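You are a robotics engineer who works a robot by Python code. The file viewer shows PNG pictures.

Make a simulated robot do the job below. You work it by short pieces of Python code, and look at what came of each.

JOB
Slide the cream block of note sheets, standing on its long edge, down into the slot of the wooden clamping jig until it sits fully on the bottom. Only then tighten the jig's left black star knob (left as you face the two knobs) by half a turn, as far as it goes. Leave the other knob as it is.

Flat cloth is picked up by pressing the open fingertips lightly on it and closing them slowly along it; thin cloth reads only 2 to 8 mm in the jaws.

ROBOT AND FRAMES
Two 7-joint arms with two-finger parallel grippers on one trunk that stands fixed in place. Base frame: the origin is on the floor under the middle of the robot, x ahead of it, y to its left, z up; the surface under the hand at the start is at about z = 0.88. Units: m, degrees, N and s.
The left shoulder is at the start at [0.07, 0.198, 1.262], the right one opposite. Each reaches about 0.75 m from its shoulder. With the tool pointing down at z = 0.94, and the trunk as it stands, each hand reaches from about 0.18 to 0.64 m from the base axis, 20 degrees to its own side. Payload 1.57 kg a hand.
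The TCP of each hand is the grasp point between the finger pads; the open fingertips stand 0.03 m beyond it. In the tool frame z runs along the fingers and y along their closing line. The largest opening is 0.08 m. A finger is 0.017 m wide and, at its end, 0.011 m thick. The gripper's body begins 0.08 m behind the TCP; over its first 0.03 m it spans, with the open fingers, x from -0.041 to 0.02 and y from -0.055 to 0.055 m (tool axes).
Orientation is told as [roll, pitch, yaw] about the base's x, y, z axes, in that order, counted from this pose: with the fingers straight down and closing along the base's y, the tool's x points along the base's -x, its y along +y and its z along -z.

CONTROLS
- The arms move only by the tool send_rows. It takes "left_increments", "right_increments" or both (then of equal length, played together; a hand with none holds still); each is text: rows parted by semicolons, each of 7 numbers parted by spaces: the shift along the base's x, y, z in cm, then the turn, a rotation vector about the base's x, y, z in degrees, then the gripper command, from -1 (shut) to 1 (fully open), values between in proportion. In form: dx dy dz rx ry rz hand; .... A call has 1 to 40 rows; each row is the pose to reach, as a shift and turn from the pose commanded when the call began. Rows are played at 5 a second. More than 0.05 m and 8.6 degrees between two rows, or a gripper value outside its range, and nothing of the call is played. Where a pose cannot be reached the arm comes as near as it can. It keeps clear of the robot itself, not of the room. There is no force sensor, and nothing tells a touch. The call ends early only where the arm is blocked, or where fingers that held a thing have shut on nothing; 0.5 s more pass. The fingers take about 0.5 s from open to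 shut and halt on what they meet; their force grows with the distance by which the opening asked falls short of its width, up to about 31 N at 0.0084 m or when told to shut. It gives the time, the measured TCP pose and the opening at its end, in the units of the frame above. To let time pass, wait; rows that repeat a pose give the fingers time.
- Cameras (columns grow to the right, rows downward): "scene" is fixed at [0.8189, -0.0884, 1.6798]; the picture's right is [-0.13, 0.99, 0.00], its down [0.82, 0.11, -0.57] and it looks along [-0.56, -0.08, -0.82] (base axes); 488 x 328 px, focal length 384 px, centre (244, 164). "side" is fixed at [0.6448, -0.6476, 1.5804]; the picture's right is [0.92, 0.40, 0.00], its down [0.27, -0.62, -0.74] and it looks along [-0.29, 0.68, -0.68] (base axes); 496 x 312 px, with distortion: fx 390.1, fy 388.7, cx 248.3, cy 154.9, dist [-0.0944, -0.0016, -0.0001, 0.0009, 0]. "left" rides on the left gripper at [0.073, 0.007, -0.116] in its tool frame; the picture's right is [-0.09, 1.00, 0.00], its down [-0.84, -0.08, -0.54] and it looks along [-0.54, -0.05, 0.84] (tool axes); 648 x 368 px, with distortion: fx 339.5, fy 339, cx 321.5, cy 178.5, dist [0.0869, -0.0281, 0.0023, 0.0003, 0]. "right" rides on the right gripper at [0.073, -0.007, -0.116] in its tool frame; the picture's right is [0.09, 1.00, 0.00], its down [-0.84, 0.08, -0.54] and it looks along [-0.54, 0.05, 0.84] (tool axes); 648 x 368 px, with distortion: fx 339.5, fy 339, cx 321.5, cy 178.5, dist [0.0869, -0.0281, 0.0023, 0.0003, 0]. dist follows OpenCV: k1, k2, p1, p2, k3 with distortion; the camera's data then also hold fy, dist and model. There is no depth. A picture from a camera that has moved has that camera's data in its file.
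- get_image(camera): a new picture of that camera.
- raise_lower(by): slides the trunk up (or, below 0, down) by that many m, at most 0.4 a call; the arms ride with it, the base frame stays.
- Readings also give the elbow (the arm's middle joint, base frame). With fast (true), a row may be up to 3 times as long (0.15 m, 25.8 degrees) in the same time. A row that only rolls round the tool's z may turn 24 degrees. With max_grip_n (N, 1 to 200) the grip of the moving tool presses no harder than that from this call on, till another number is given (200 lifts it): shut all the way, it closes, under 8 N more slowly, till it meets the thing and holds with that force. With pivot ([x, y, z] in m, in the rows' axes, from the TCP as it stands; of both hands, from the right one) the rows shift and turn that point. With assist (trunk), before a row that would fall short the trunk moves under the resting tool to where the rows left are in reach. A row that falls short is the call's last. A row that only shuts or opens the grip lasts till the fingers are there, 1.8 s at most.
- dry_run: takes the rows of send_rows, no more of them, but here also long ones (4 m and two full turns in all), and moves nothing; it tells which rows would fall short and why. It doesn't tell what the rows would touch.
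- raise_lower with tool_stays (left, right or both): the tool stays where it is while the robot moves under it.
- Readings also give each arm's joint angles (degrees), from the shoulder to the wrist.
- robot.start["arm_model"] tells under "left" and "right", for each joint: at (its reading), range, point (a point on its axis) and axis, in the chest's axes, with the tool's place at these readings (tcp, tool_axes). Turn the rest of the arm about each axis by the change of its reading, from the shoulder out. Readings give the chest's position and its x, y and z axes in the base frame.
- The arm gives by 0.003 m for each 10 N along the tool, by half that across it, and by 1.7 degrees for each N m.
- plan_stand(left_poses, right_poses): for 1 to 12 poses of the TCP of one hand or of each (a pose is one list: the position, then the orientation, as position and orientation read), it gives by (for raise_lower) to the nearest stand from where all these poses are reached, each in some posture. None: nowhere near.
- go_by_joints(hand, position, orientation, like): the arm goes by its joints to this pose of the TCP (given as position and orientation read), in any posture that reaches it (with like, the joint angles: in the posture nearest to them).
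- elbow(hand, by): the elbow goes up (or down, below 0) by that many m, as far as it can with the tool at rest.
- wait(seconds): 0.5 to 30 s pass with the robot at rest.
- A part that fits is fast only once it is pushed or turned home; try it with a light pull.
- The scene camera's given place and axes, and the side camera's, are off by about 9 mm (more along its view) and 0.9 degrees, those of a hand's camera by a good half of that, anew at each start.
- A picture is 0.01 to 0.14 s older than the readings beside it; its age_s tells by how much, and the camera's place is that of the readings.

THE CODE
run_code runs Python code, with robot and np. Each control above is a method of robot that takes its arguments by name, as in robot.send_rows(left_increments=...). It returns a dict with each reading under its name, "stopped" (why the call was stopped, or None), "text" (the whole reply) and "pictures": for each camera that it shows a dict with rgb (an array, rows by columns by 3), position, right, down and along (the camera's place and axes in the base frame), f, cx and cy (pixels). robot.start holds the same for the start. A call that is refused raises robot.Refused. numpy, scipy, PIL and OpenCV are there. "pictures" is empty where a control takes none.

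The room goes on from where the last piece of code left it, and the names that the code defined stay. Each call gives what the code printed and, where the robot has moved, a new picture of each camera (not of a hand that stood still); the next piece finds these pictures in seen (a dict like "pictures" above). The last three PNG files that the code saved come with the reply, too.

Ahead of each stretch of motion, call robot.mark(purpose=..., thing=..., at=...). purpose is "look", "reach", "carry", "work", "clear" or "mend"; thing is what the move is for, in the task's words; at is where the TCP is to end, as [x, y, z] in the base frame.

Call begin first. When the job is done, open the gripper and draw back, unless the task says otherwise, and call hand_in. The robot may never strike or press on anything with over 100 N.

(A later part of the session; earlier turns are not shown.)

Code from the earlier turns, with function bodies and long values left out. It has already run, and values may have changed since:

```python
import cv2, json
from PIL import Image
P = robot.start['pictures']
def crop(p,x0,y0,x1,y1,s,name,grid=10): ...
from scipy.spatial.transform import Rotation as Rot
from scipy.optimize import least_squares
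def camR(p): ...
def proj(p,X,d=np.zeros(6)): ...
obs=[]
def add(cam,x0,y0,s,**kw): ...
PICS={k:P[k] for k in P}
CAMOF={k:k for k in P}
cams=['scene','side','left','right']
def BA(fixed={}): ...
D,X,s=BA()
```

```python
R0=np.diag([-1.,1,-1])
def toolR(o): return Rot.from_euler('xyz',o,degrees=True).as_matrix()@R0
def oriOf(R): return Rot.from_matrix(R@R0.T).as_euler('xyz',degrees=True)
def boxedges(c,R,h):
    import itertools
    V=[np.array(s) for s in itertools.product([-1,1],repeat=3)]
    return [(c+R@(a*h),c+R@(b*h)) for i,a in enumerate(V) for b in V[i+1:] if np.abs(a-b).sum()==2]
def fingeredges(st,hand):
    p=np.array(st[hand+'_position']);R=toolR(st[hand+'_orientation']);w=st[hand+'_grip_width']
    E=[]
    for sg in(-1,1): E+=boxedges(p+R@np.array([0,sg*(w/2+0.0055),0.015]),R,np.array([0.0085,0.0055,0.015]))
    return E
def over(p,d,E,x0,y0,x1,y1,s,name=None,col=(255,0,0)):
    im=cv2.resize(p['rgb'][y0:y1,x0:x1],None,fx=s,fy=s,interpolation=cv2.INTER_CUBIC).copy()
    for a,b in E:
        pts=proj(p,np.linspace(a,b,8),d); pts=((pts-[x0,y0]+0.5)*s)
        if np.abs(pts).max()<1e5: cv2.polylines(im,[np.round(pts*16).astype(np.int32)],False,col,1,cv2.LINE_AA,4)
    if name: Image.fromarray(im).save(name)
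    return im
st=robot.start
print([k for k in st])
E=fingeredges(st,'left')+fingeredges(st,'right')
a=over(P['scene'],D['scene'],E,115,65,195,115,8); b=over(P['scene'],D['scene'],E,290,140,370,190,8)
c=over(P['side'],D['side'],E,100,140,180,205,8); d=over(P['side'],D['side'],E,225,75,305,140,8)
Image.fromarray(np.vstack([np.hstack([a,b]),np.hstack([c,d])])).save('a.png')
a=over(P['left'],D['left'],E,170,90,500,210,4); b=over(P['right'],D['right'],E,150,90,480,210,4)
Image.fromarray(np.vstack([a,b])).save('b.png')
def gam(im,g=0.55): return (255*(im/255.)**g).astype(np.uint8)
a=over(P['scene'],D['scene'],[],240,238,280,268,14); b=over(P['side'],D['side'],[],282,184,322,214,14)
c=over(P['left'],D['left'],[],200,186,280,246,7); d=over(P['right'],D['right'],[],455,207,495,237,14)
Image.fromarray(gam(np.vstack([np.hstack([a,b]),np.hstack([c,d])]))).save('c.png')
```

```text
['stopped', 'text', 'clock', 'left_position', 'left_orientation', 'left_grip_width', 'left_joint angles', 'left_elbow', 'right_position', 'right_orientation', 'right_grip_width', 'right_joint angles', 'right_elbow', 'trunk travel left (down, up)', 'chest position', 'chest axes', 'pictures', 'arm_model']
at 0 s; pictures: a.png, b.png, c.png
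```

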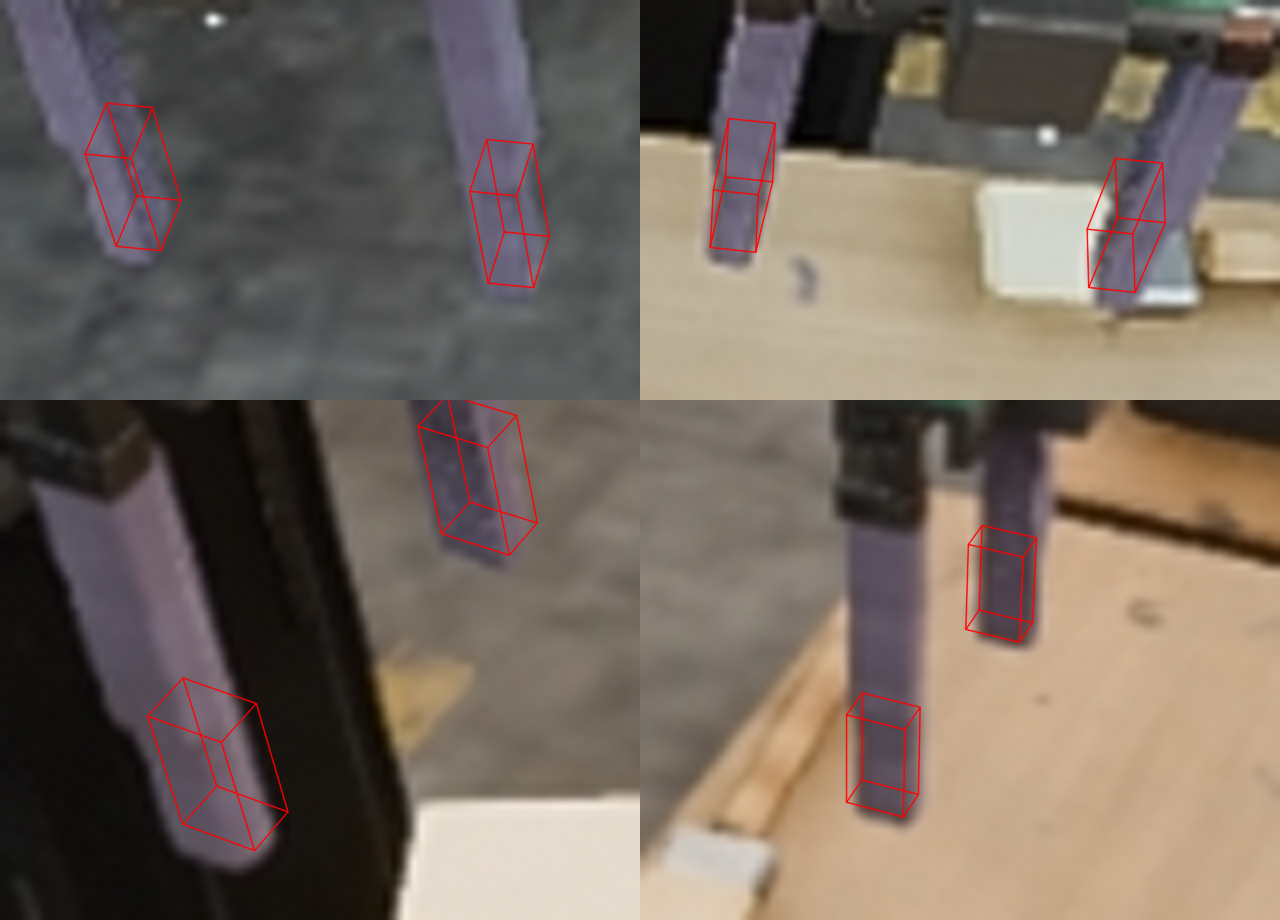

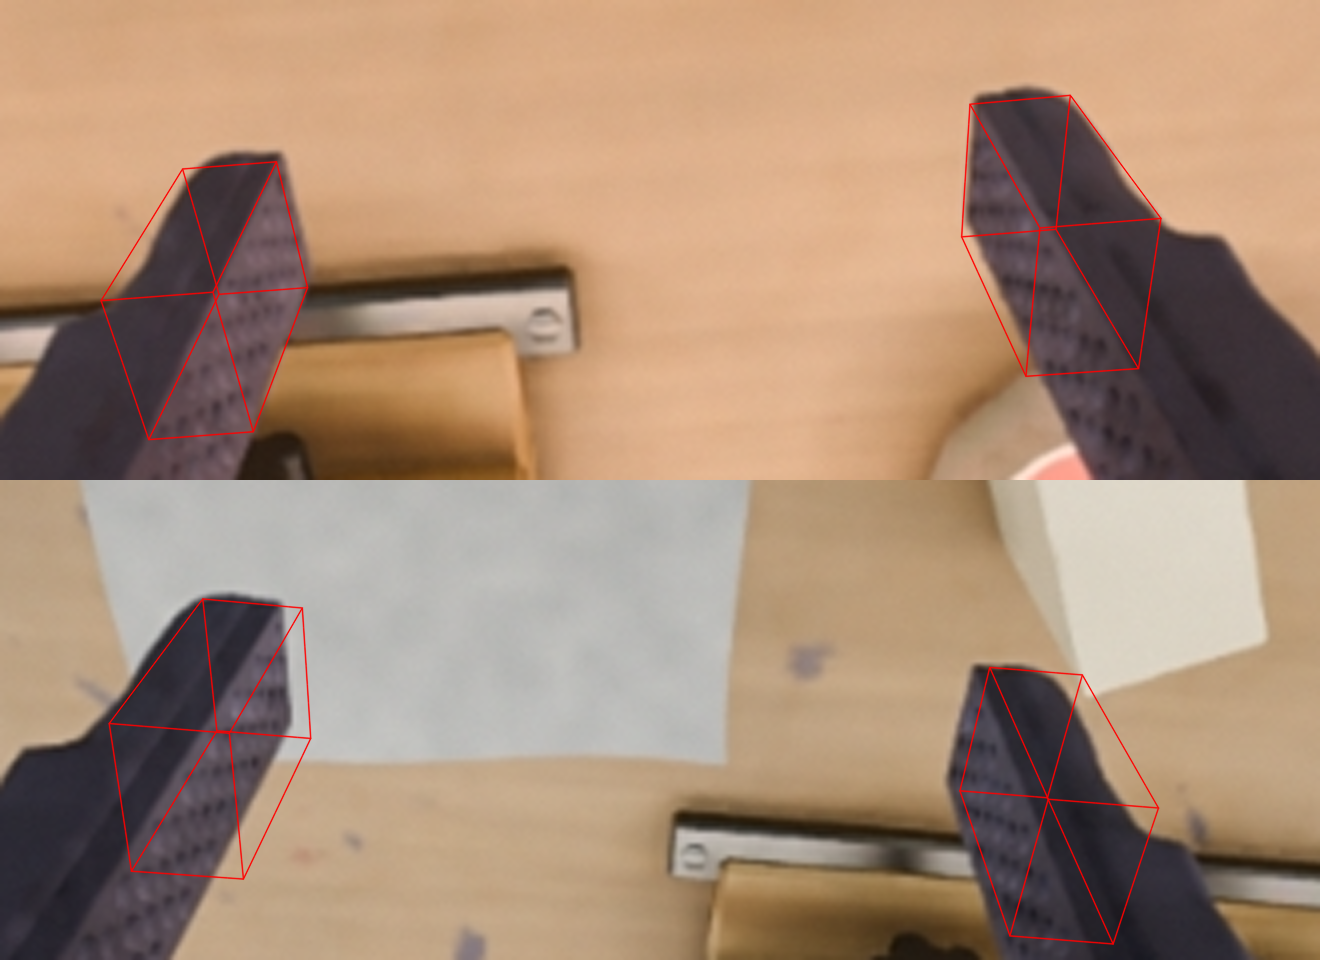

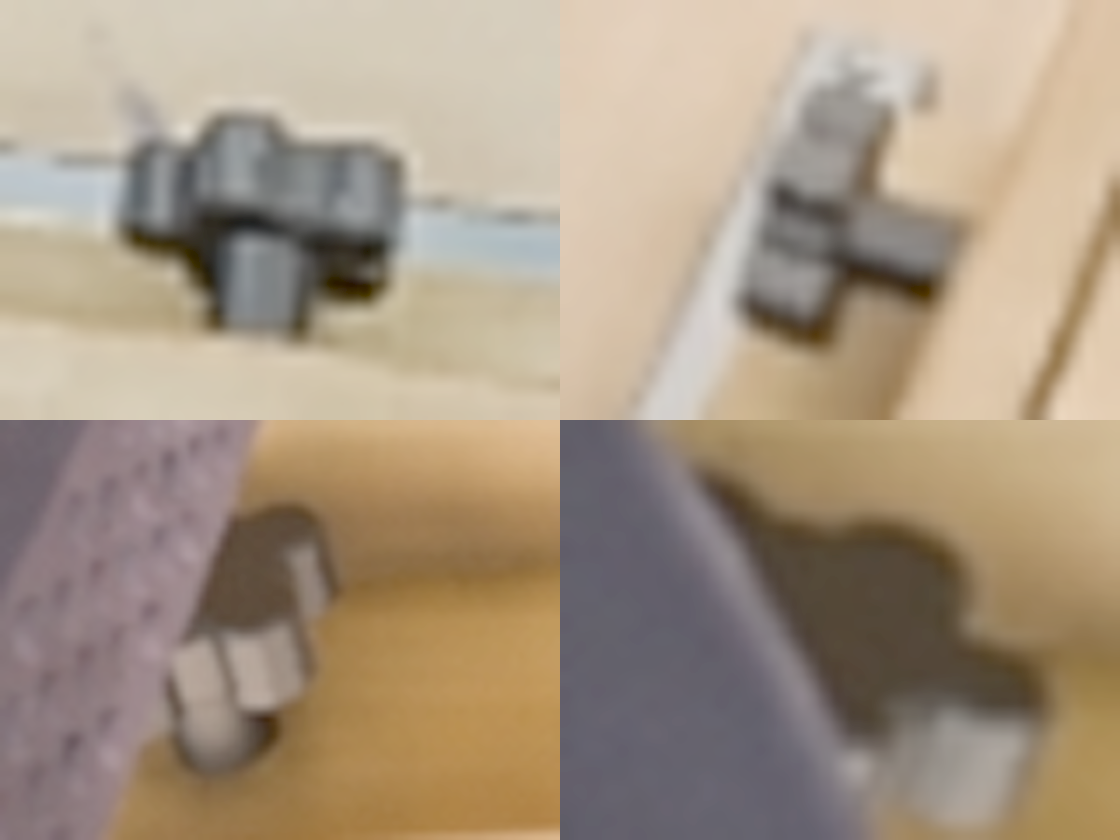

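```python
fixed={}
def addtips(st,hand,tag):
    p=np.array(st[hand+'_position']);R=toolR(st[hand+'_orientation']);w=st[hand+'_grip_width']
    for a,sx in(('n',1),('f',-1)):
        for b,sy in(('m',-1),('p',1)):
            fixed[tag+a+b]=p+R@np.array([sx*0.008,sy*w/2,0.03])
addtips(st,'left','L0');addtips(st,'right','R0')
add('left',170,90,4,L0nm=(283,152),L0fm=(311,268),L0np=(974,97),L0fp=(966,218))
add('right',150,90,4,R0nm=(283,123),R0fm=(292,242),R0np=(974,185),R0fp=(946,300))
add('scene',100,40,9,R0fm=(305,523),R0fp=(683,560))
add('scene',285,110,9,L0fm=(168,572),L0fp=(558,622))
add('side',90,50,5,R0np=(325,541),R0fp=(367,557),L0np=(887,275),L0fp=(918,281))
add('side',90,50,5,sp3=(667,552),sp4=(990,258))
add('scene',285,110,9,sp3=(232,584)); add('scene',0,0,3,sp4=(1357,644))
D,X,s=BA(fixed)
for c in cams: print(c,D[c][:3]*1000,np.degrees(D[c][3:]))
for n in X: print(n,X[n],[ (c,np.round(proj(PICS[c],X[n],D[CAMOF[c]])-u,1).tolist()) for c,m,u in obs if m==n])
def ray(p,u,d):
    R=camR(p); c=np.array(p['position'])+R@d[:3]; R=R@Rot.from_rotvec(d[3:]).as_matrix()
    K=np.array([[p['f'],0,p['cx']-0.5],[0,p.get('fy',p['f']),p['cy']-0.5],[0,0,1]])
    q=cv2.undistortPoints(np.array([[u]],float),K,np.array(p.get('dist',np.zeros(5)),float))[0,0]
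    v=R@np.r_[q,1]; return c,v/np.linalg.norm(v)
def hit(p,u,d,ax,val):
    c,v=ray(p,u,d); return c+v*(val-c[ax])/v[ax]
def px(x0,y0,s,X_,Y_): return np.array([x0+X_/s-0.5,y0+Y_/s-0.5])
def tri(L):
    A=np.zeros((3,3));b=np.zeros(3)
    for p,u,d in L:
        c,v=ray(p,u,d);M=np.eye(3)-np.outer(v,v);A+=M;b+=M@c
    x=np.linalg.solve(A,b); return x,[np.round(proj(p,x,d)-u,1) for p,u,d in L]
print('knobL',tri([(P['scene'],px(240,238,14,265,200),D['scene']),(P['side'],px(282,184,14,815-560,215),D['side'])]))
print('knobR face',tri([(P['right'],px(290,150,5,456,316),D['right']),(P['left'],px(20,140,4,338,312),D['left'])]))
print('base near -y',tri([(P['right'],px(290,150,5,203,176),D['right']),(P['left'],px(20,140,4,162,203),D['left']),(P['side'],px(235,160,6,168,715),D['side'])]))
print('front wall foot +y',tri([(P['right'],px(290,150,5,1053,369),D['right']),(P['left'],px(20,140,4,1122,264),D['left'])]))
print('front wall foot -y',tri([(P['right'],px(290,150,5,187,303),D['right']),(P['left'],px(20,140,4,226,328),D['left'])]))
```

```text
scene [ 1.8993 -2.7862  5.9965] [-0.1281  0.3475 -0.036 ]
side [-1.1106  1.5354 -7.7239] [ 0.4105 -0.2259  0.0487]
left [-1.9447  3.3027  0.2993] [-0.1657 -0.4131 -0.3645]
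right [ 6.4743 -0.6636 -1.2691] [-0.0507  0.3902 -0.1993]
S1 [ 0.5092 -0.2894  0.8925] [('scene', [-0.0, -0.3]), ('side', [0.1, -0.4]), ('right', [-0.6, -0.1]), ('left', [0.2, 0.1])]
S2 [ 0.5094 -0.0121  0.8921] [('scene', [-0.3, 0.3]), ('side', [-0.5, -0.6]), ('right', [-0.2, -0.2]), ('left', [0.2, 0.2])]
Ffm [ 0.5684 -0.2788  0.9605] [('scene', [-0.4, -0.4]), ('side', [0.3, 0.2]), ('right', [0.4, -0.1])]
Fnp [ 0.5517 -0.0222  0.9622] [('scene', [-0.3, 0.6]), ('side', [0.6, -0.4]), ('right', [0.5, -0.0]), ('left', [-0.4, -0.3])]
Ffp [ 0.5683 -0.0214  0.9611] [('scene', [0.6, -0.5]), ('side', [-0.2, 0.4]), ('right', [-0.3, 0.3]), ('left', [0.1, 0.0])]
Pnm [ 0.5723 -0.268   0.9765] [('scene', [-0.2, 0.1]), ('side', [-0.1, -0.2]), ('right', [-0.0, 0.0]), ('left', [0.0, -0.0])]
Pfm [ 0.5859 -0.2674  0.9779] [('scene', [-0.2, -0.2]), ('side', [0.1, 0.1]), ('right', [0.2, -0.0])]
Pnp [ 0.5724 -0.0328  0.9764] [('scene', [-0.2, 0.3]), ('side', [0.7, -1.1]), ('right', [0.0, -0.3]), ('left', [-0.3, -0.1])]
Pfp [ 0.5865 -0.0331  0.9771] [('scene', [-0.6, 0.2]), ('side', [0.2, -0.8]), ('left', [0.1, -0.2])]
Gn [ 0.5713 -0.1508  0.978 ] [('scene', [0.0, -0.1]), ('side', [0.0, 0.0])]
Gf [ 0.5866 -0.1497  0.9784] [('scene', [0.0, -0.0]), ('side', [0.0, 0.0])]
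Bnm [ 0.6362 -0.2797  0.9742] [('scene', [0.7, 0.0]), ('side', [-0.2, 0.3]), ('right', [-0.3, 0.3])]
Bfm [ 0.6531 -0.2783  0.9753] [('scene', [0.2, 0.2]), ('side', [-0.3, 0.1]), ('right', [-0.0, 0.2])]
Bnp [ 0.6358 -0.0232  0.9776] [('scene', [0.0, -0.1]), ('side', [0.1, 0.1])]
Bfp [ 0.6536 -0.0219  0.9775] [('scene', [0.2, -0.4]), ('side', [0.5, 0.3])]
cloth [ 0.4775 -0.2807  0.8808] [('scene', [-0.1, 0.3]), ('side', [0.2, -0.3]), ('right', [-0.1, -0.1]), ('left', [-0.1, -0.1])]
spot [ 0.4362 -0.2591  0.8793] [('scene', [0.0, 0.0]), ('left', [-0.0, -0.0])]
spot2 [ 0.591  -0.3112  0.8782] [('scene', [0.2, 0.0]), ('right', [-0.1, 0.0])]
wsp [ 0.6473 -0.2964  0.8789] [('scene', [0.3, 0.0]), ('right', [-0.2, 0.1])]
A [ 0.2574 -0.2665  0.9829] [('scene', [0.0, -0.2]), ('side', [0.1, 0.1])]
B [ 0.2381 -0.2279  0.9844] [('scene', [-0.0, 0.0]), ('side', [-0.0, -0.0])]
C [ 0.3722 -0.1628  0.9829] [('scene', [0.1, 0.8]), ('side', [0.3, 0.2]), ('right', [0.2, 0.3]), ('left', [-0.2, -0.3])]
D [ 0.3915 -0.2021  0.9828] [('scene', [-0.2, 0.8]), ('side', [-0.8, -0.2]), ('right', [0.1, 0.1])]
C0 [ 0.3725 -0.163   0.8818] [('scene', [-0.0, -0.0]), ('left', [0.0, 0.0])]
D0 [ 0.3907 -0.202   0.8774] [('scene', [0.4, 0.4]), ('side', [0.2, 0.4]), ('right', [0.4, -0.2]), ('left', [-0.3, 0.1])]
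S4 [ 0.7078 -0.0127  0.8903] [('side', [-1.0, 0.8]), ('left', [0.4, 0.5])]
Fnm [ 0.5511 -0.28    0.9588] [('side', [-0.0, 0.2]), ('right', [0.2, -0.1]), ('left', [-0.1, 0.1])]
sp3 [0.2813 0.0137 0.8801] [('side', [0.0, 0.0]), ('scene', [0.0, -0.0])]
sp4 [0.3482 0.3416 0.8811] [('side', [-0.0, -0.0]), ('scene', [-0.0, 0.0])]
L0nm [ 0.3825 -0.0208  1.0573] [('left', [0.2, 0.0])]
L0np [0.3823 0.059  1.0575] [('left', [-0.3, -0.7]), ('side', [-0.4, -0.1])]
L0fm [ 0.3985 -0.0207  1.0573] [('left', [0.5, 0.7]), ('scene', [0.9, 0.1])]
L0fp [0.3983 0.0591 1.0575] [('left', [-0.2, 0.4]), ('scene', [-0.5, -0.8]), ('side', [-0.2, 0.3])]
R0nm [ 0.3111 -0.3584  1.1449] [('right', [0.2, -0.3])]
R0np [ 0.3111 -0.2785  1.1447] [('right', [-0.2, -0.5]), ('side', [0.2, 0.3])]
R0fm [ 0.3271 -0.3584  1.1449] [('right', [0.1, 0.9]), ('scene', [0.4, -0.6])]
R0fp [ 0.3271 -0.2785  1.1447] [('right', [-0.2, -0.1]), ('scene', [-0.5, -0.5]), ('side', [-0.2, -0.3])]
knobL (array([ 0.5225, -0.0914,  0.9424]), [array([-0.1,  0.3]), array([-0.2, -0.2])])
knobR face (array([ 0.5187, -0.2113,  0.9367]), [array([-0. ,  0.1]), array([ 0. , -0.2])])
base near -y (array([ 0.5106, -0.2782,  0.8931]), [array([0.1, 0.5]), array([0.8, 0.1]), array([-0.6,  0.1])])
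front wall foot +y (array([ 0.5498, -0.0229,  0.8992]), [array([-0. ,  0.3]), array([-0. , -0.4])])
front wall foot -y (array([ 0.5511, -0.2785,  0.8977]), [array([ 0. , -0.3]), array([-0. ,  0.3])])
at 0 s; pictures: none, as the robot has not moved
```

```python
for u in [(545,846),(598,860),(288,757),(338,770),(168,715),(400,797),(400,812)]:
    print(u,hit(P['side'],px(235,160,6,*u),D['side'],1,-0.280))
def bx(x0,x1,y0,y1,z0,z1): return boxedges(np.array([x0+x1,y0+y1,z0+z1])/2,np.eye(3),np.array([x1-x0,y1-y0,z1-z0])/2)
def knobmask(p,d,k,x0,y0,x1,y1,s):
    xf,y,z,th,Rl,rl,rc,ph=k
    m=np.zeros(((y1-y0)*s,(x1-x0)*s),np.uint8); t=np.linspace(0,2*np.pi,28,endpoint=False)
    cyl=[(xf,xf+th,y,z,rc),(xf+th,0.551,y,z,0.0075)]+[(xf,xf+th,y+Rl*np.cos(np.radians(ph+72*i)),z+Rl*np.sin(np.radians(ph+72*i)),rl) for i in range(5)]
    for a,b,cy,cz,r in cyl:
        pts=np.vstack([np.c_[np.full_like(t,xx),cy+r*np.cos(t),cz+r*np.sin(t)] for xx in(a,b)])
        u=(proj(p,pts,d)-[x0,y0]+0.5)*s-0.5
        cv2.fillConvexPoly(m,cv2.convexHull(np.round(u*16).astype(np.int32)),255,cv2.LINE_8,4)
    return m
def showknob(p,d,k,x0,y0,x1,y1,s):
    im=gam(over(p,d,[],x0,y0,x1,y1,s),0.7).copy(); m=knobmask(p,d,k,x0,y0,x1,y1,s)
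    cs,_=cv2.findContours(m,cv2.RETR_LIST,cv2.CHAIN_APPROX_NONE); cv2.drawContours(im,cs,-1,(255,0,0),1); return im
kR=[0.517,-0.2105,0.939,0.013,0.0145,0.0065,0.013,100]
kL=[0.516,-0.091,0.940,0.013,0.0145,0.0065,0.013,104]
def showboth():
    r1=np.hstack([showknob(P['scene'],D['scene'],kR,180,230,220,260,9),showknob(P['side'],D['side'],kR,262,225,302,255,9),showknob(P['left'],D['left'],kR,75,200,135,245,6),showknob(P['right'],D['right'],kR,360,203,400,233,9)])
    r2=np.hstack([showknob(P['scene'],D['scene'],kL,240,238,280,268,9),showknob(P['side'],D['side'],kL,282,184,322,214,9),showknob(P['left'],D['left'],kL,200,194,260,239,6),showknob(P['right'],D['right'],kL,455,207,495,237,9)])
    Image.fromarray(np.vstack([r1,r2])).save('a.png')
showboth()
E=bx(0.551,0.568,-0.28,-0.022,0.898,0.961)+bx(0.572,0.5865,-0.268,-0.033,0.899,0.978)+bx(0.636,0.6535,-0.28,-0.022,0.898,0.977)
over(P['side'],D['side'],E,235,160,405,312,6,'b.png'); over(P['scene'],D['scene'],E,130,215,320,328,6,'c.png')
bc=(X['A']+X['B']+X['C']+X['D'])/4; v=(X['C']+X['D']-X['A']-X['B'])/2; w=(X['B']+X['C']-X['A']-X['D'])/2
print(bc,np.linalg.norm(v),np.linalg.norm(w),np.degrees(np.arctan2(v[1],v[0])))
```

```text
(545, 846) [ 0.6384 -0.28    0.9035]
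(598, 860) [ 0.6549 -0.28    0.9067]
(288, 757) [ 0.5538 -0.28    0.8998]
(338, 770) [ 0.5705 -0.28    0.9032]
(168, 715) [ 0.5124 -0.28    0.8978]
(400, 797) [ 0.5914 -0.28    0.9009]
(400, 812) [ 0.5923 -0.28    0.8917]
[ 0.3148 -0.2148  0.9832] 0.14896567512800818 0.04350495809940314 25.774830305569637
at 0 s; pictures: a.png, b.png, c.png
```

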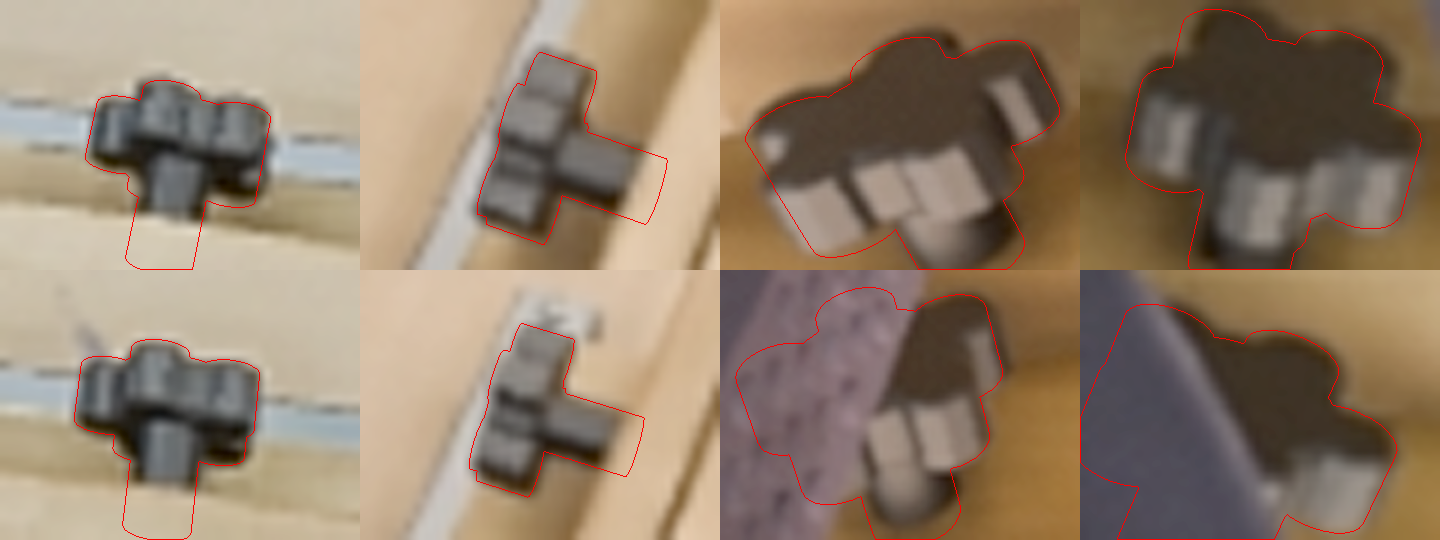

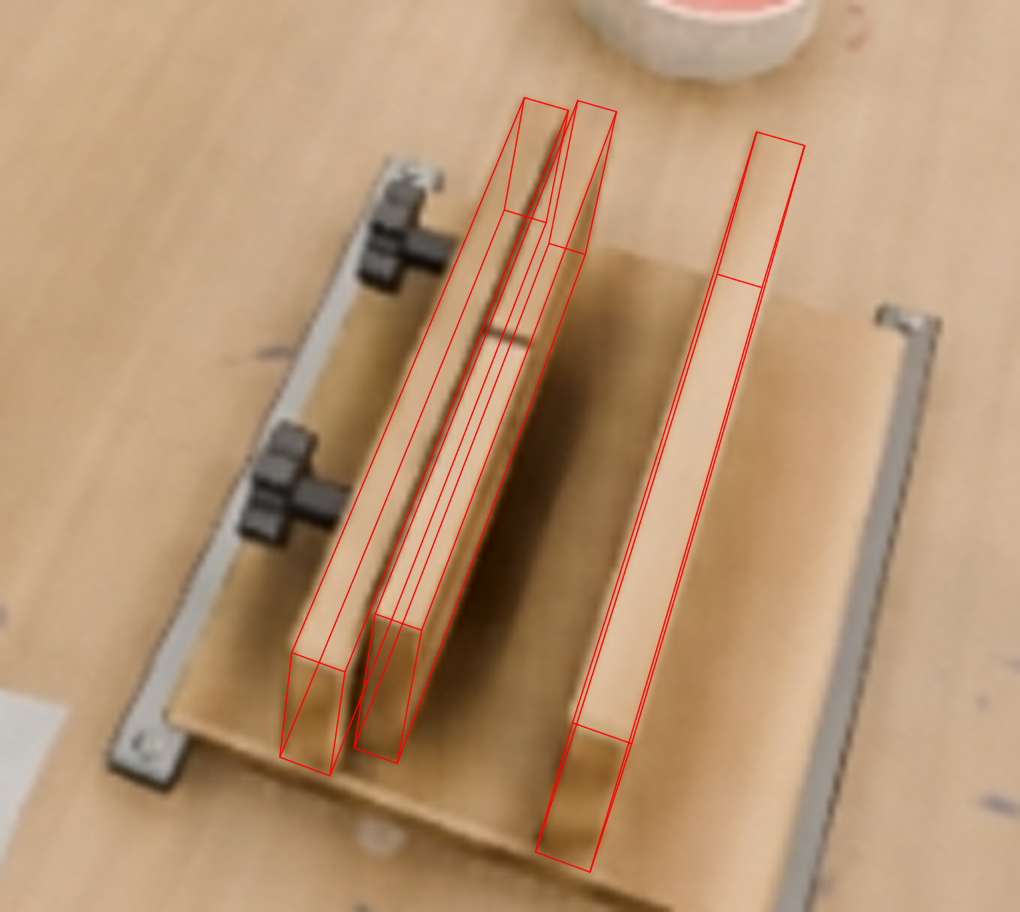

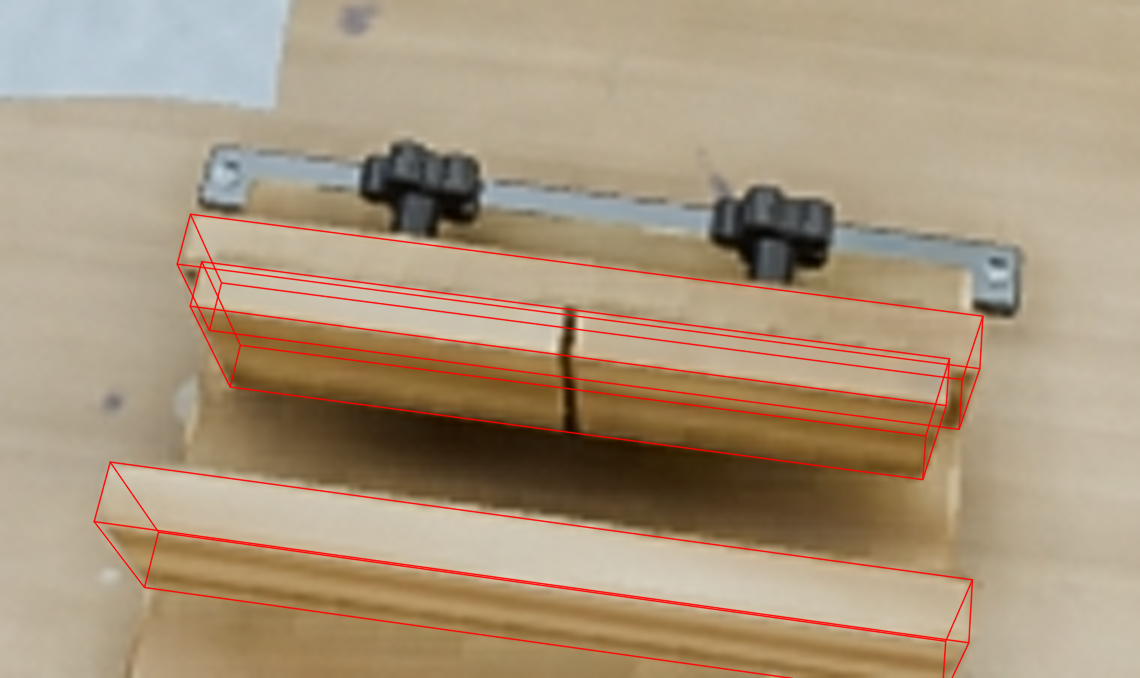

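```python
AM=robot.start['arm_model']
def fk(hand,q,st=robot.start):
    m=AM[hand]; R=np.eye(3); t=np.zeros(3); pts=[];axs=[]
    for i in range(7):
        p=np.array(m['point'][i]);a=np.array(m['axis'][i]);a=a/np.linalg.norm(a)
        pts.append(R@p+t);axs.append(R@a)
        Ri=Rot.from_rotvec(a*np.radians(q[i]-m['at'][i])).as_matrix()
        t=R@(p-Ri@p)+t;R=R@Ri
    C=np.array(st['chest axes']).T;c=np.array(st['chest position'])
    return C@(R@np.array(m['tcp'])+t)+c, C@R@np.array(m['tool_axes']).T, np.array(pts)@C.T+c, np.array(axs)@C.T
def ik(hand,p,R,q0,st=robot.start,w=1e-3):
    rg=np.array(AM[hand]['range']); q0=np.clip(q0,rg[:,0]+.1,rg[:,1]-.1)
    def r(q):
        a,b,_,_=fk(hand,q,st); return np.r_[(a-p)*100,np.degrees(Rot.from_matrix(b@R.T).as_rotvec())*0.3,(q-q0)*w]
    s=least_squares(r,q0,bounds=(rg[:,0],rg[:,1])); return s.x,np.linalg.norm(s.fun[:6])
print(fk('right',st['right_joint angles'])[:2])
np.set_printoptions(precision=4,suppress=True,linewidth=160)
q0=np.array(st['right_joint angles'])
for p,yaw in[((0.315,-0.215,0.994),25.8),((0.315,-0.215,0.994),-154.2),((0.611,-0.151,1.012),90),((0.611,-0.151,1.012),-90),((0.611,-0.151,1.11),90),((0.611,-0.151,1.11),-90)]:
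    q,e=ik('right',np.array(p),toolR([0,0,yaw]),q0); print(p,yaw,np.round(q),round(e,3),fk('right',q)[2][3])
    try: print('   ',robot.plan_stand(right_poses=[list(p)+[0,0,yaw]])['text'])
    except Exception as ex: print(ex)
def rowsto(cur,poses):
    p0,Rc=cur; out=[]
    for p,R,g in poses:
        rv=np.degrees(Rot.from_matrix(R@Rc.T).as_rotvec()); d=(np.array(p)-p0)*100
        out.append(' '.join('%.3f'%x for x in [*d,*rv,g]))
    return '; '.join(out)
cur=(np.array(st['right_position']),toolR(st['right_orientation']))
for y1,y2 in[(25.8,90),(25.8,-90),(-154.2,-90)]:
    poses=[((0.315,-0.215,1.06),toolR([0,0,y1]),1),((0.315,-0.215,0.994),toolR([0,0,y1]),1),((0.33,-0.215,1.11),toolR([0,0,y1]),1),((0.611,-0.151,1.11),toolR([0,0,y2]),1),((0.611,-0.151,1.012),toolR([0,0,y2]),1)]
    r=robot.dry_run(right_increments=rowsto(cur,poses)); print(y1,y2,r['text'])
```

```text
(array([ 0.3162, -0.3171,  1.175 ]), array([[-1.    , -0.0005,  0.0001],
       [-0.0005,  1.    , -0.0001],
       [-0.0001, -0.0001, -1.    ]]))
(0.315, -0.215, 0.994) 25.8 [  26.   74.  -34.  125. -106.   93. -162.] 0.0 [ 0.1286 -0.433   1.1957]
    by: 0.0
(0.315, -0.215, 0.994) -154.2 [-28. 147.  -3. 127. -57.  33.   7.] 0.002 [ 0.1913 -0.3349  1.4343]
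    by: 0.0
(0.611, -0.151, 1.012) 90 [ -63.  147.   39.   94. -118.   31. -172.] 14.125 [ 0.2751 -0.3192  1.3415]
    by: None
(0.611, -0.151, 1.012) -90 [  81.    2.  -16.    9. -164.   89.  -90.] 0.315 [ 0.321  -0.2011  1.2501]
    by: None
(0.611, -0.151, 1.11) 90 [ -50.  147.   38.  100. -110.   37. -172.] 15.707 [ 0.251  -0.3193  1.387 ]
    by: None
(0.611, -0.151, 1.11) -90 [-66. 147.  55.  60. -60.  69. -71.] 5.319 [ 0.2791 -0.3145  1.338 ]
    by: None
25.8 90 right hand would fall short: row 4, 5 (row 4: joint 7 at its end (1 is at the shoulder); short by 0.248 m and 55.0 degrees; another posture of the arm reaches the last pose; with assist the robot looks for a place from which the rows are in reach)
25.8 -90 right hand would fall short: row 4, 5 (row 4: joint 4 at its end (1 is at the shoulder); short by 0.005 m and 2.0 degrees; another posture of the arm reaches the last pose; with assist the robot looks for a place from which the rows are in reach)
-154.2 -90 right hand would fall short: row 4 (row 4: joint 4 at its end (1 is at the shoulder); short by 0.004 m and 1.0 degrees; another posture of the arm reaches the last pose; with assist the robot looks for a place from which the rows are in reach)
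at 0 s; pictures: scene, side
```

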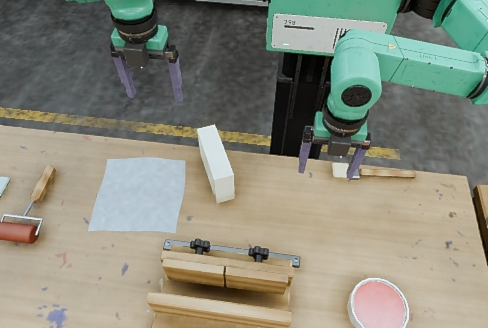

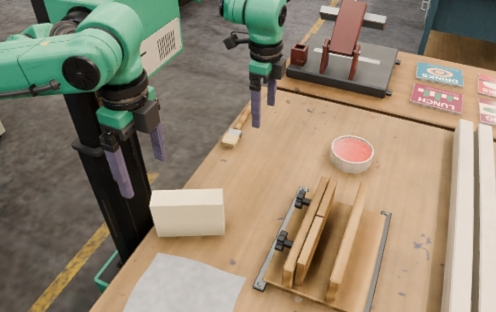

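```python
print({k:v for k,v in r.items() if k!='pictures'})
rng=np.random.default_rng(0)
rg=np.array(AM['right']['range'])
def sols(hand,p,R,n=30,st=robot.start):
    out=[]
    for i in range(n):
        q,e=ik(hand,np.array(p),R,rng.uniform(rg[:,0],rg[:,1]),st,w=1e-4)
        if e<0.05: out.append(q)
    return out
import time
t=time.time()
for p,yaw in[((0.611,-0.151,1.10),-90),((0.611,-0.151,1.012),-90)]:
    print(p,yaw)
    for q in sorted(sols('right',p,toolR([0,0,yaw]),24),key=lambda q:(q[5]>0,q[4])): print(np.round(q),fk('right',q)[2][3])
print(time.time()-t)
```

```text
{'stopped': None, 'text': 'right hand would fall short: row 4 (row 4: joint 4 at its end (1 is at the shoulder); short by 0.004 m and 1.0 degrees; another posture of the arm reaches the last pose; with assist the robot looks for a place from which the rows are in reach)', 'right hand would fall short': 'row 4 (row 4: joint 4 at its end (1 is at the shoulder); short by 0.004 m and 1.0 degrees; another posture of the arm reaches the last pose; with assist the robot looks for a place from which the rows are in reach)'}
(0.611, -0.151, 1.1) -90
[  87.   -5.  -36.   18.   37. -102.  106.] [ 0.318  -0.1584  1.2727]
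[ 96.   9. -93.  36.  95. -94. 118.] [ 0.3197 -0.2081  1.2884]
[102.  -4. 142.  17.  38.  89. -96.] [ 0.3194 -0.1958  1.2932]
[ 98.  -4. 116.  10.  63.  93. -95.] [ 0.3204 -0.2058  1.2829]
[ 91.  -4.  48.  12. 131.  99. -95.] [ 0.3204 -0.2021  1.2839]
[ 85.  -7.  38.  23. 140. 104. -98.] [ 0.3211 -0.1857  1.2636]
(0.611, -0.151, 1.012) -90
[ 77.  -6. -34.  18.  31. -93. 105.] [ 0.3162 -0.1579  1.2307]
[ 75.  -3. -39.  24.  37. -95. 108.] [ 0.316  -0.1676  1.2204]
[ 80.  -7. -39.  13.  37. -91. 105.] [ 0.3162 -0.1514  1.2415]
[ 83.   9. -81.  37.  80. -89. 118.] [ 0.3195 -0.2093  1.2339]
[ 88.   9. -97.  38.  94. -84. 118.] [ 0.3207 -0.2104  1.2496]
[ 88.   9. -97.  38.  95. -84. 118.] [ 0.3207 -0.2103  1.2503]
[  93.    7. -112.   36.  110.  -80.  117.] [ 0.3213 -0.2027  1.2641]
[ 96.  -5. 147.  22.  34.  77. -97.] [ 0.3212 -0.1892  1.2634]
[ 76.  -6.  34.  22. 146.  94. -97.] [ 0.3182 -0.1889  1.2235]
5.213469743728638
at 0 s; pictures: none, as the robot has not moved
```

```python
def knobR(phi,tilt=0):
    z=np.array([1.,0,0]); x=np.array([0,np.cos(np.radians(phi)),np.sin(np.radians(phi))]); return np.array([x,np.cross(z,x),z]).T
for seed in ([28,108,-13,114,111,-97,19],[40,70,-45,120,90,-90,0],[60,50,-60,120,90,-90,0]):
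    qg,e=ik('right',np.array([0.315,-0.215,1.10]),toolR([0,0,25.8]),np.array(seed,float),w=1e-3)
    print(np.round(qg),e,fk('right',qg)[2][3])
    for a in np.linspace(0,1,7): print('    ',fk('right',q0+(qg-q0)*a)[0])
for seed in ([20,50,-45,90,90,60,0],[50,50,-90,90,90,60,0],[0,30,-20,90,90,30,0]):
  q=np.array(seed,float)
  for phi in(104,14,194):
    qk,e=ik('right',np.array([0.505,-0.091,0.94]),knobR(phi),q,w=1e-3)
    if phi==104:q=qk
    f=fk('right',qk); print(phi,np.round(qk),round(e,3),'elbow',f[2][3],'j6ax',f[3][5],'fore',f[3][4], 'foreend',f[2][4]+f[3][4]*np.dot(f[2][5]-f[2][4],f[3][4]))
crop(P['side'],0,0,300,210,4,'a.png',20)
```

```text
[ 160.   69. -147.  144.  114.  -82.   36.] 1.2527147322638421 [ 0.1278 -0.4254  1.3516]
     [ 0.3162 -0.3171  1.175 ]
     [ 0.3573 -0.1764  1.25  ]
     [ 0.3993 -0.1307  1.3808]
     [ 0.4676 -0.1452  1.4251]
     [ 0.5181 -0.1405  1.3386]
     [ 0.4703 -0.1478  1.1896]
     [ 0.3225 -0.215   1.1019]
[ 160.   69. -147.  144.  114.  -82.   36.] 1.2527146986509483 [ 0.1278 -0.4254  1.3516]
     [ 0.3162 -0.3171  1.175 ]
     [ 0.3573 -0.1764  1.25  ]
     [ 0.3993 -0.1307  1.3808]
     [ 0.4676 -0.1452  1.4251]
     [ 0.5181 -0.1405  1.3386]
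     [ 0.4703 -0.1478  1.1896]
     [ 0.3225 -0.215   1.1019]
[ 160.   69. -147.  144.  114.  -82.   36.] 1.2527146753301788 [ 0.1278 -0.4254  1.3516]
     [ 0.3162 -0.3171  1.175 ]
     [ 0.3573 -0.1764  1.25  ]
     [ 0.3993 -0.1307  1.3808]
     [ 0.4676 -0.1451  1.4251]
     [ 0.5181 -0.1405  1.3386]
     [ 0.4703 -0.1478  1.1896]
     [ 0.3225 -0.215   1.1019]
104 [  0.  26. -44. 107. 108.  46. 105.] 0.001 elbow [ 0.0916 -0.2889  1.0288] j6ax [-0.0001 -0.0244 -0.9997] fore [ 0.6922  0.7215 -0.0177] foreend [ 0.295  -0.0896  0.9974]
14 [  9.  32. -54. 107. 113.  55.  19.] 0.001 elbow [ 0.1218 -0.3095  1.043 ] j6ax [-0.     -0.0889 -0.996 ] fore [ 0.577   0.8135 -0.0727] foreend [ 0.295  -0.0859  0.9972]
194 [-20. -16.  -0. 104. 135.  -7. 134.] 0.001 elbow [ 0.0146 -0.1304  1.0263] j6ax [-0.0001  0.867  -0.4983] fore [ 0.9921 -0.0623 -0.1087] foreend [ 0.295  -0.1408  0.9686]
104 [ 20.  36. -68. 106. 118.  63. 114.] 0.0 elbow [ 0.1559 -0.3233  1.062 ] j6ax [-0.0001 -0.1651 -0.9863] fore [ 0.447   0.8823 -0.1478] foreend [ 0.295  -0.0815  0.9967]
14 [ 32.  38. -81. 106. 124.  71.  28.] 0.0 elbow [ 0.1879 -0.3282  1.0825] j6ax [-0.    -0.243 -0.97 ] fore [ 0.3247  0.9175 -0.2299] foreend [ 0.295  -0.077   0.9957]
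194 [-20. -15.  -0. 104. 138.  -7. 132.] 0.001 elbow [ 0.0148 -0.1322  1.0257] j6ax [-0.0001  0.8856 -0.4644] fore [ 0.9918 -0.0593 -0.1135] foreend [ 0.295  -0.1419  0.9666]
104 [-13.   8. -25. 108.  96.  27.  99.] 0.001 elbow [ 0.0386 -0.2227  1.0139] j6ax [-0.0001  0.0873 -0.9962] fore [0.8945 0.4454 0.0389] foreend [ 0.295  -0.0961  0.9972]
14 [ -8.  16. -32. 107. 101.  35.  11.] 0.001 elbow [ 0.0585 -0.254   1.0174] j6ax [-0.      0.0457 -0.999 ] fore [0.8187 0.5736 0.0261] foreend [ 0.295  -0.0936  0.9974]
194 [-20. -16.  -0. 105. 131.  -7. 137.] 0.0 elbow [ 0.0142 -0.1275  1.0272] j6ax [-0.0001  0.8346 -0.5509] fore [ 0.9926 -0.0669 -0.1016] foreend [ 0.295  -0.139   0.9716]
at 0 s; pictures: a.png
```

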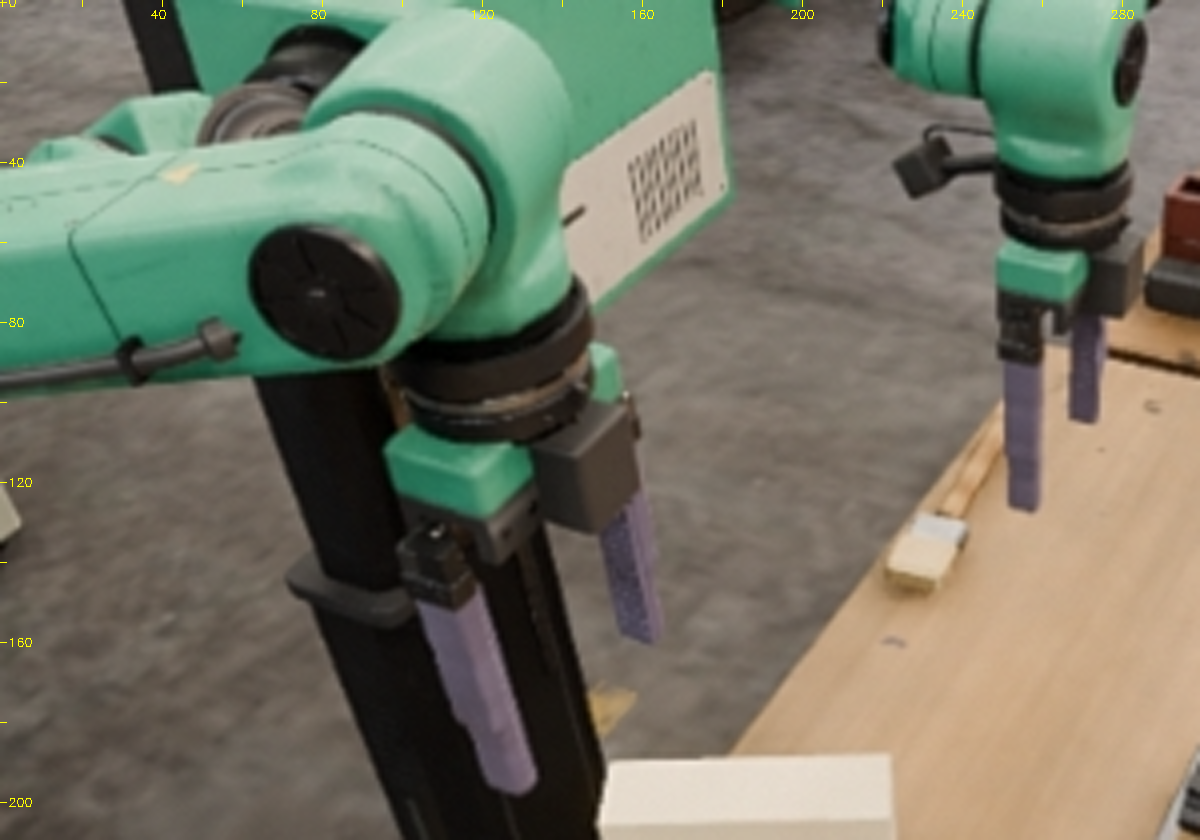

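```python
curL=(np.array(st['left_position']),toolR(st['left_orientation']))
def dr(poses,hand='right',c=None):
    c=c or (cur if hand=='right' else curL)
    r=robot.dry_run(**{hand+'_increments':rowsto(c,poses)}); return r['text'][:150]
for y1 in(25.8,-154.2):
  pre=[((0.315,-0.215,1.06),toolR([0,0,y1]),1),((0.315,-0.215,0.994),toolR([0,0,y1]),1),((0.36,-0.215,1.11),toolR([0,0,y1]),1),((0.55,-0.16,1.11),toolR([0,0,-90]),1)]
  for z in(1.10,1.05,1.012):
    for x in(0.607,0.611,0.615,0.63):
        print(y1,z,x,dr(pre+[((x,-0.151,z),toolR([0,0,-90]),1)]))
for z in(1.10,1.012):
    for x in(0.611,0.615,0.62,0.63):
        print('L',z,x,dr([((0.55,0.16,1.11),toolR([0,0,-90]),1),((x,0.151,z),toolR([0,0,-90]),1)],'left'))
for z in(1.03,0.994,0.97,0.94):
    print('L near',z,dr([((0.38,0.19,1.05),toolR([0,0,-25]),1),((0.315,0.215,z),toolR([0,0,-25]),1)],'left'))
```

```text
25.8 1.1 0.607 every row is in reach
25.8 1.1 0.611 right hand would fall short: row 5 (row 5: joint 4 at its end (1 is at the shoulder); short by 0.005 m and 0.0 degrees; another posture of the arm rea
25.8 1.1 0.615 right hand would fall short: row 5 (row 5: joint 4 at its end (1 is at the shoulder); short by 0.009 m and 0.0 degrees; another posture of the arm rea
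25.8 1.1 0.63 right hand would fall short: row 5 (row 5: joint 4 at its end (1 is at the shoulder); short by 0.024 m and 0.0 degrees; no clear posture reaches the l
25.8 1.05 0.607 every row is in reach
25.8 1.05 0.611 every row is in reach
25.8 1.05 0.615 right hand would fall short: row 5 (row 5: joint 4 at its end (1 is at the shoulder); short by 0.009 m and 0.0 degrees; another posture of the arm rea
25.8 1.05 0.63 right hand would fall short: row 5 (row 5: joint 4 at its end (1 is at the shoulder); short by 0.027 m and 0.0 degrees; no clear posture reaches the l
25.8 1.012 0.607 every row is in reach
25.8 1.012 0.611 right hand would fall short: row 5 (row 5: joint 4 at its end (1 is at the shoulder); short by 0.006 m and 0.0 degrees; another posture of the arm rea
25.8 1.012 0.615 right hand would fall short: row 5 (row 5: joint 4 at its end (1 is at the shoulder); short by 0.011 m and 0.0 degrees; another posture of the arm rea
25.8 1.012 0.63 right hand would fall short: row 5 (row 5: joint 4 at its end (1 is at the shoulder); short by 0.033 m and 0.0 degrees; no clear posture reaches the l
-154.2 1.1 0.607 every row is in reach
-154.2 1.1 0.611 right hand would fall short: row 5 (row 5: joint 4 at its end (1 is at the shoulder); short by 0.005 m and 0.0 degrees; another posture of the arm rea
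-154.2 1.1 0.615 right hand would fall short: row 5 (row 5: joint 4 at its end (1 is at the shoulder); short by 0.008 m and 0.0 degrees; another posture of the arm rea
-154.2 1.1 0.63 right hand would fall short: row 5 (row 5: joint 4 at its end (1 is at the shoulder); short by 0.023 m and 0.0 degrees; no clear posture reaches the l
-154.2 1.05 0.607 every row is in reach
-154.2 1.05 0.611 every row is in reach
-154.2 1.05 0.615 right hand would fall short: row 5 (row 5: joint 4 at its end (1 is at the shoulder); short by 0.008 m and 0.0 degrees; another posture of the arm rea
-154.2 1.05 0.63 right hand would fall short: row 5 (row 5: joint 4 at its end (1 is at the shoulder); short by 0.024 m and 0.0 degrees; no clear posture reaches the l
-154.2 1.012 0.607 every row is in reach
-154.2 1.012 0.611 every row is in reach
-154.2 1.012 0.615 right hand would fall short: row 5 (row 5: joint 4 at its end (1 is at the shoulder); short by 0.01 m and 0.0 degrees; another posture of the arm reac
-154.2 1.012 0.63 right hand would fall short: row 5 (row 5: joint 4 at its end (1 is at the shoulder); short by 0.032 m and 0.0 degrees; no clear posture reaches the l
L 1.1 0.611 every row is in reach
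L 1.1 0.615 every row is in reach
L 1.1 0.62 left hand would fall short: row 2 (row 2: the arm is stretched; short by 0.005 m and 0.0 degrees; the last pose is in reach with the trunk moved by 0.
L 1.1 0.63 left hand would fall short: row 2 (row 2: the arm is stretched; short by 0.015 m and 0.0 degrees; no clear posture reaches the last pose from here; it
L 1.012 0.611 every row is in reach
L 1.012 0.615 every row is in reach
L 1.012 0.62 left hand would fall short: row 2 (row 2: the arm is stretched; short by 0.006 m and 0.0 degrees; no clear posture reaches the last pose from here; it
L 1.012 0.63 left hand would fall short: row 2 (row 2: the arm is stretched; short by 0.02 m and 0.0 degrees; no clear posture reaches the last pose from here; it 
L near 1.03 left hand would fall short: row 2 (row 2: joint 4 at its end (1 is at the shoulder); short by 0.032 m and 0.0 degrees; another posture of the arm reac
L near 0.994 left hand would fall short: row 2 (row 2: joint 4 at its end (1 is at the shoulder); short by 0.036 m and 0.0 degrees; another posture of the arm reac
L near 0.97 left hand would fall short: row 2 (row 2: joint 4 at its end (1 is at the shoulder); short by 0.036 m and 0.0 degrees; another posture of the arm reac
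L near 0.94 every row is in reach
at 0 s; pictures: scene, side
```

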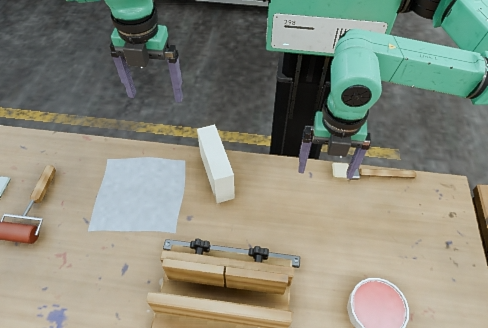

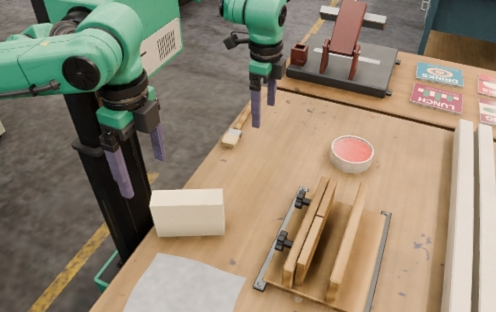

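```python
def stz(dz): 
    s=dict(st); s['chest position']=list(np.array(st['chest position'])+[0.003,0,dz]); return s
def foreend(f): return f[2][4]+f[3][4]*np.dot(f[2][5]-f[2][4],f[3][4])
for hand in('left','right'):
  for dz in(0,-0.1,-0.15,-0.2,-0.25):
    for seed in ([10,10,-50,80,110,50,90],[30,25,-70,80,110,70,90]):
        best=None
        for j7 in(90,-90):
            sd=np.array(seed,float);sd[6]=j7
            qk,e=ik(hand,np.array([0.505,-0.091,0.94]),knobR(90),sd,stz(dz))
            if best is None or np.linalg.norm(qk-sd)<best[0]: best=(np.linalg.norm(qk-sd),qk,e)
        _,qk,e=best;f=fk(hand,qk,stz(dz)); print(hand,dz,np.round(qk),round(e,3),'elbow',f[2][3],'foreend',foreend(f))
print(hit(P['scene'],(0,125),D['scene'],2,0.88),hit(P['scene'],(300,156),D['scene'],2,0.88))
print('chest corner',tri([(P['scene'],(266.5,49),D['scene']),(P['side'],(146,73),D['side'])]))
pc=np.array(st['left_position']);Rl=toolR(st['left_orientation'])
Rc=camR(P['left']); E=boxedges(np.array(P['left']['position'])-Rc[:,2]*0.012,Rc,np.array([.012,.012,.012]))
over(P['side'],D['side'],E,210,15,290,75,12,'a.png')
```

```text
left 0 [ 13.  -6. -59.  78.  99.  59.  90.] 0.0 elbow [0.144  0.1505 1.0259] foreend [ 0.295  -0.0913  0.9974]
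left 0 [ 26.  -1. -73.  77. 113.  70.  94.] 0.0 elbow [0.1883 0.1672 1.041 ] foreend [ 0.295  -0.095   0.9973]
left -0.1 [ 13.  -3. -55. 100. 111.  60.  67.] 0.0 elbow [0.144  0.1644 0.9234] foreend [ 0.295  -0.0689  0.993 ]
left -0.1 [ 30.   4. -70.  99. 124.  75.  75.] 0.0 elbow [0.2069 0.192  0.9494] foreend [ 0.295  -0.0766  0.9956]
left -0.15 [ 16.  -3. -54. 107. 118.  63.  58.] 0.0 elbow [0.1551 0.1632 0.8772] foreend [ 0.295  -0.0605  0.9886]
left -0.15 [ 33.   5. -67. 106. 130.  78.  68.] 0.0 elbow [0.2202 0.1939 0.9084] foreend [ 0.295  -0.0693  0.9931]
left -0.2 [ 19.  -5. -53. 112. 124.  67.  50.] 0.0 elbow [0.1711 0.157  0.8345] foreend [ 0.295  -0.0538  0.9837]
left -0.2 [ 38.   4. -64. 111. 135.  82.  61.] 0.0 elbow [0.2354 0.1904 0.8704] foreend [ 0.295  -0.0629  0.9901]
left -0.25 [ 24.  -7. -51. 115. 129.  72.  42.] 0.0 elbow [0.19   0.1458 0.7961] foreend [ 0.295  -0.0484  0.9785]
left -0.25 [ 42.   2. -61. 114. 140.  86.  54.] 0.0 elbow [0.2517 0.1823 0.8361] foreend [ 0.295  -0.0575  0.9866]
right 0 [  2.  28. -47. 107. 109.  49.  93.] 0.0 elbow [ 0.1016 -0.2968  1.0329] foreend [ 0.295  -0.0885  0.9974]
right 0 [ 23.  37. -71. 107. 119.  66. 100.] 0.0 elbow [ 0.1649 -0.326   1.0665] foreend [ 0.295  -0.0806  0.9965]
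right -0.1 [  6.  35. -42. 126. 131.  55.  73.] 0.0 elbow [ 0.1157 -0.3267  0.9506] foreend [ 0.295  -0.1077  0.995 ]
right -0.1 [ 28.  45. -65. 126. 136.  69.  86.] 0.0 elbow [ 0.1761 -0.3561  0.9964] foreend [ 0.295  -0.0955  0.9973]
right -0.15 [ 10.  37. -39. 133. 141.  60.  65.] 0.0 elbow [ 0.1318 -0.3357  0.9104] foreend [ 0.295  -0.1149  0.9922]
right -0.15 [ 33.  47. -61. 133. 145.  72.  79.] 0.0 elbow [ 0.1856 -0.3645  0.9614] foreend [ 0.295  -0.102   0.9964]
right -0.2 [ 16.  38. -36. 138. 152.  65.  58.] 0.001 elbow [ 0.1516 -0.3387  0.8694] foreend [ 0.295  -0.1213  0.9888]
right -0.2 [ 38.  48. -56. 137. 155.  75.  73.] 0.0 elbow [ 0.1974 -0.3685  0.9259] foreend [ 0.295  -0.1081  0.9948]
right -0.25 [ 23.  37. -32. 141. 162.  70.  51.] 0.001 elbow [ 0.1749 -0.3346  0.8275] foreend [ 0.295  -0.1272  0.9846]
right -0.25 [ 34.  44. -43. 140. 164.  76.  61.] 0.001 elbow [ 0.1987 -0.3581  0.865 ] foreend [ 0.295  -0.1191  0.9901]
[ 0.2338 -0.8191  0.88  ] [ 0.2286 -0.0141  0.88  ]
chest corner (array([ 0.1978, -0.1189,  1.1895]), [array([ 0.5, -3.9]), array([2.3, 3. ])])
at 0 s; pictures: a.png
```

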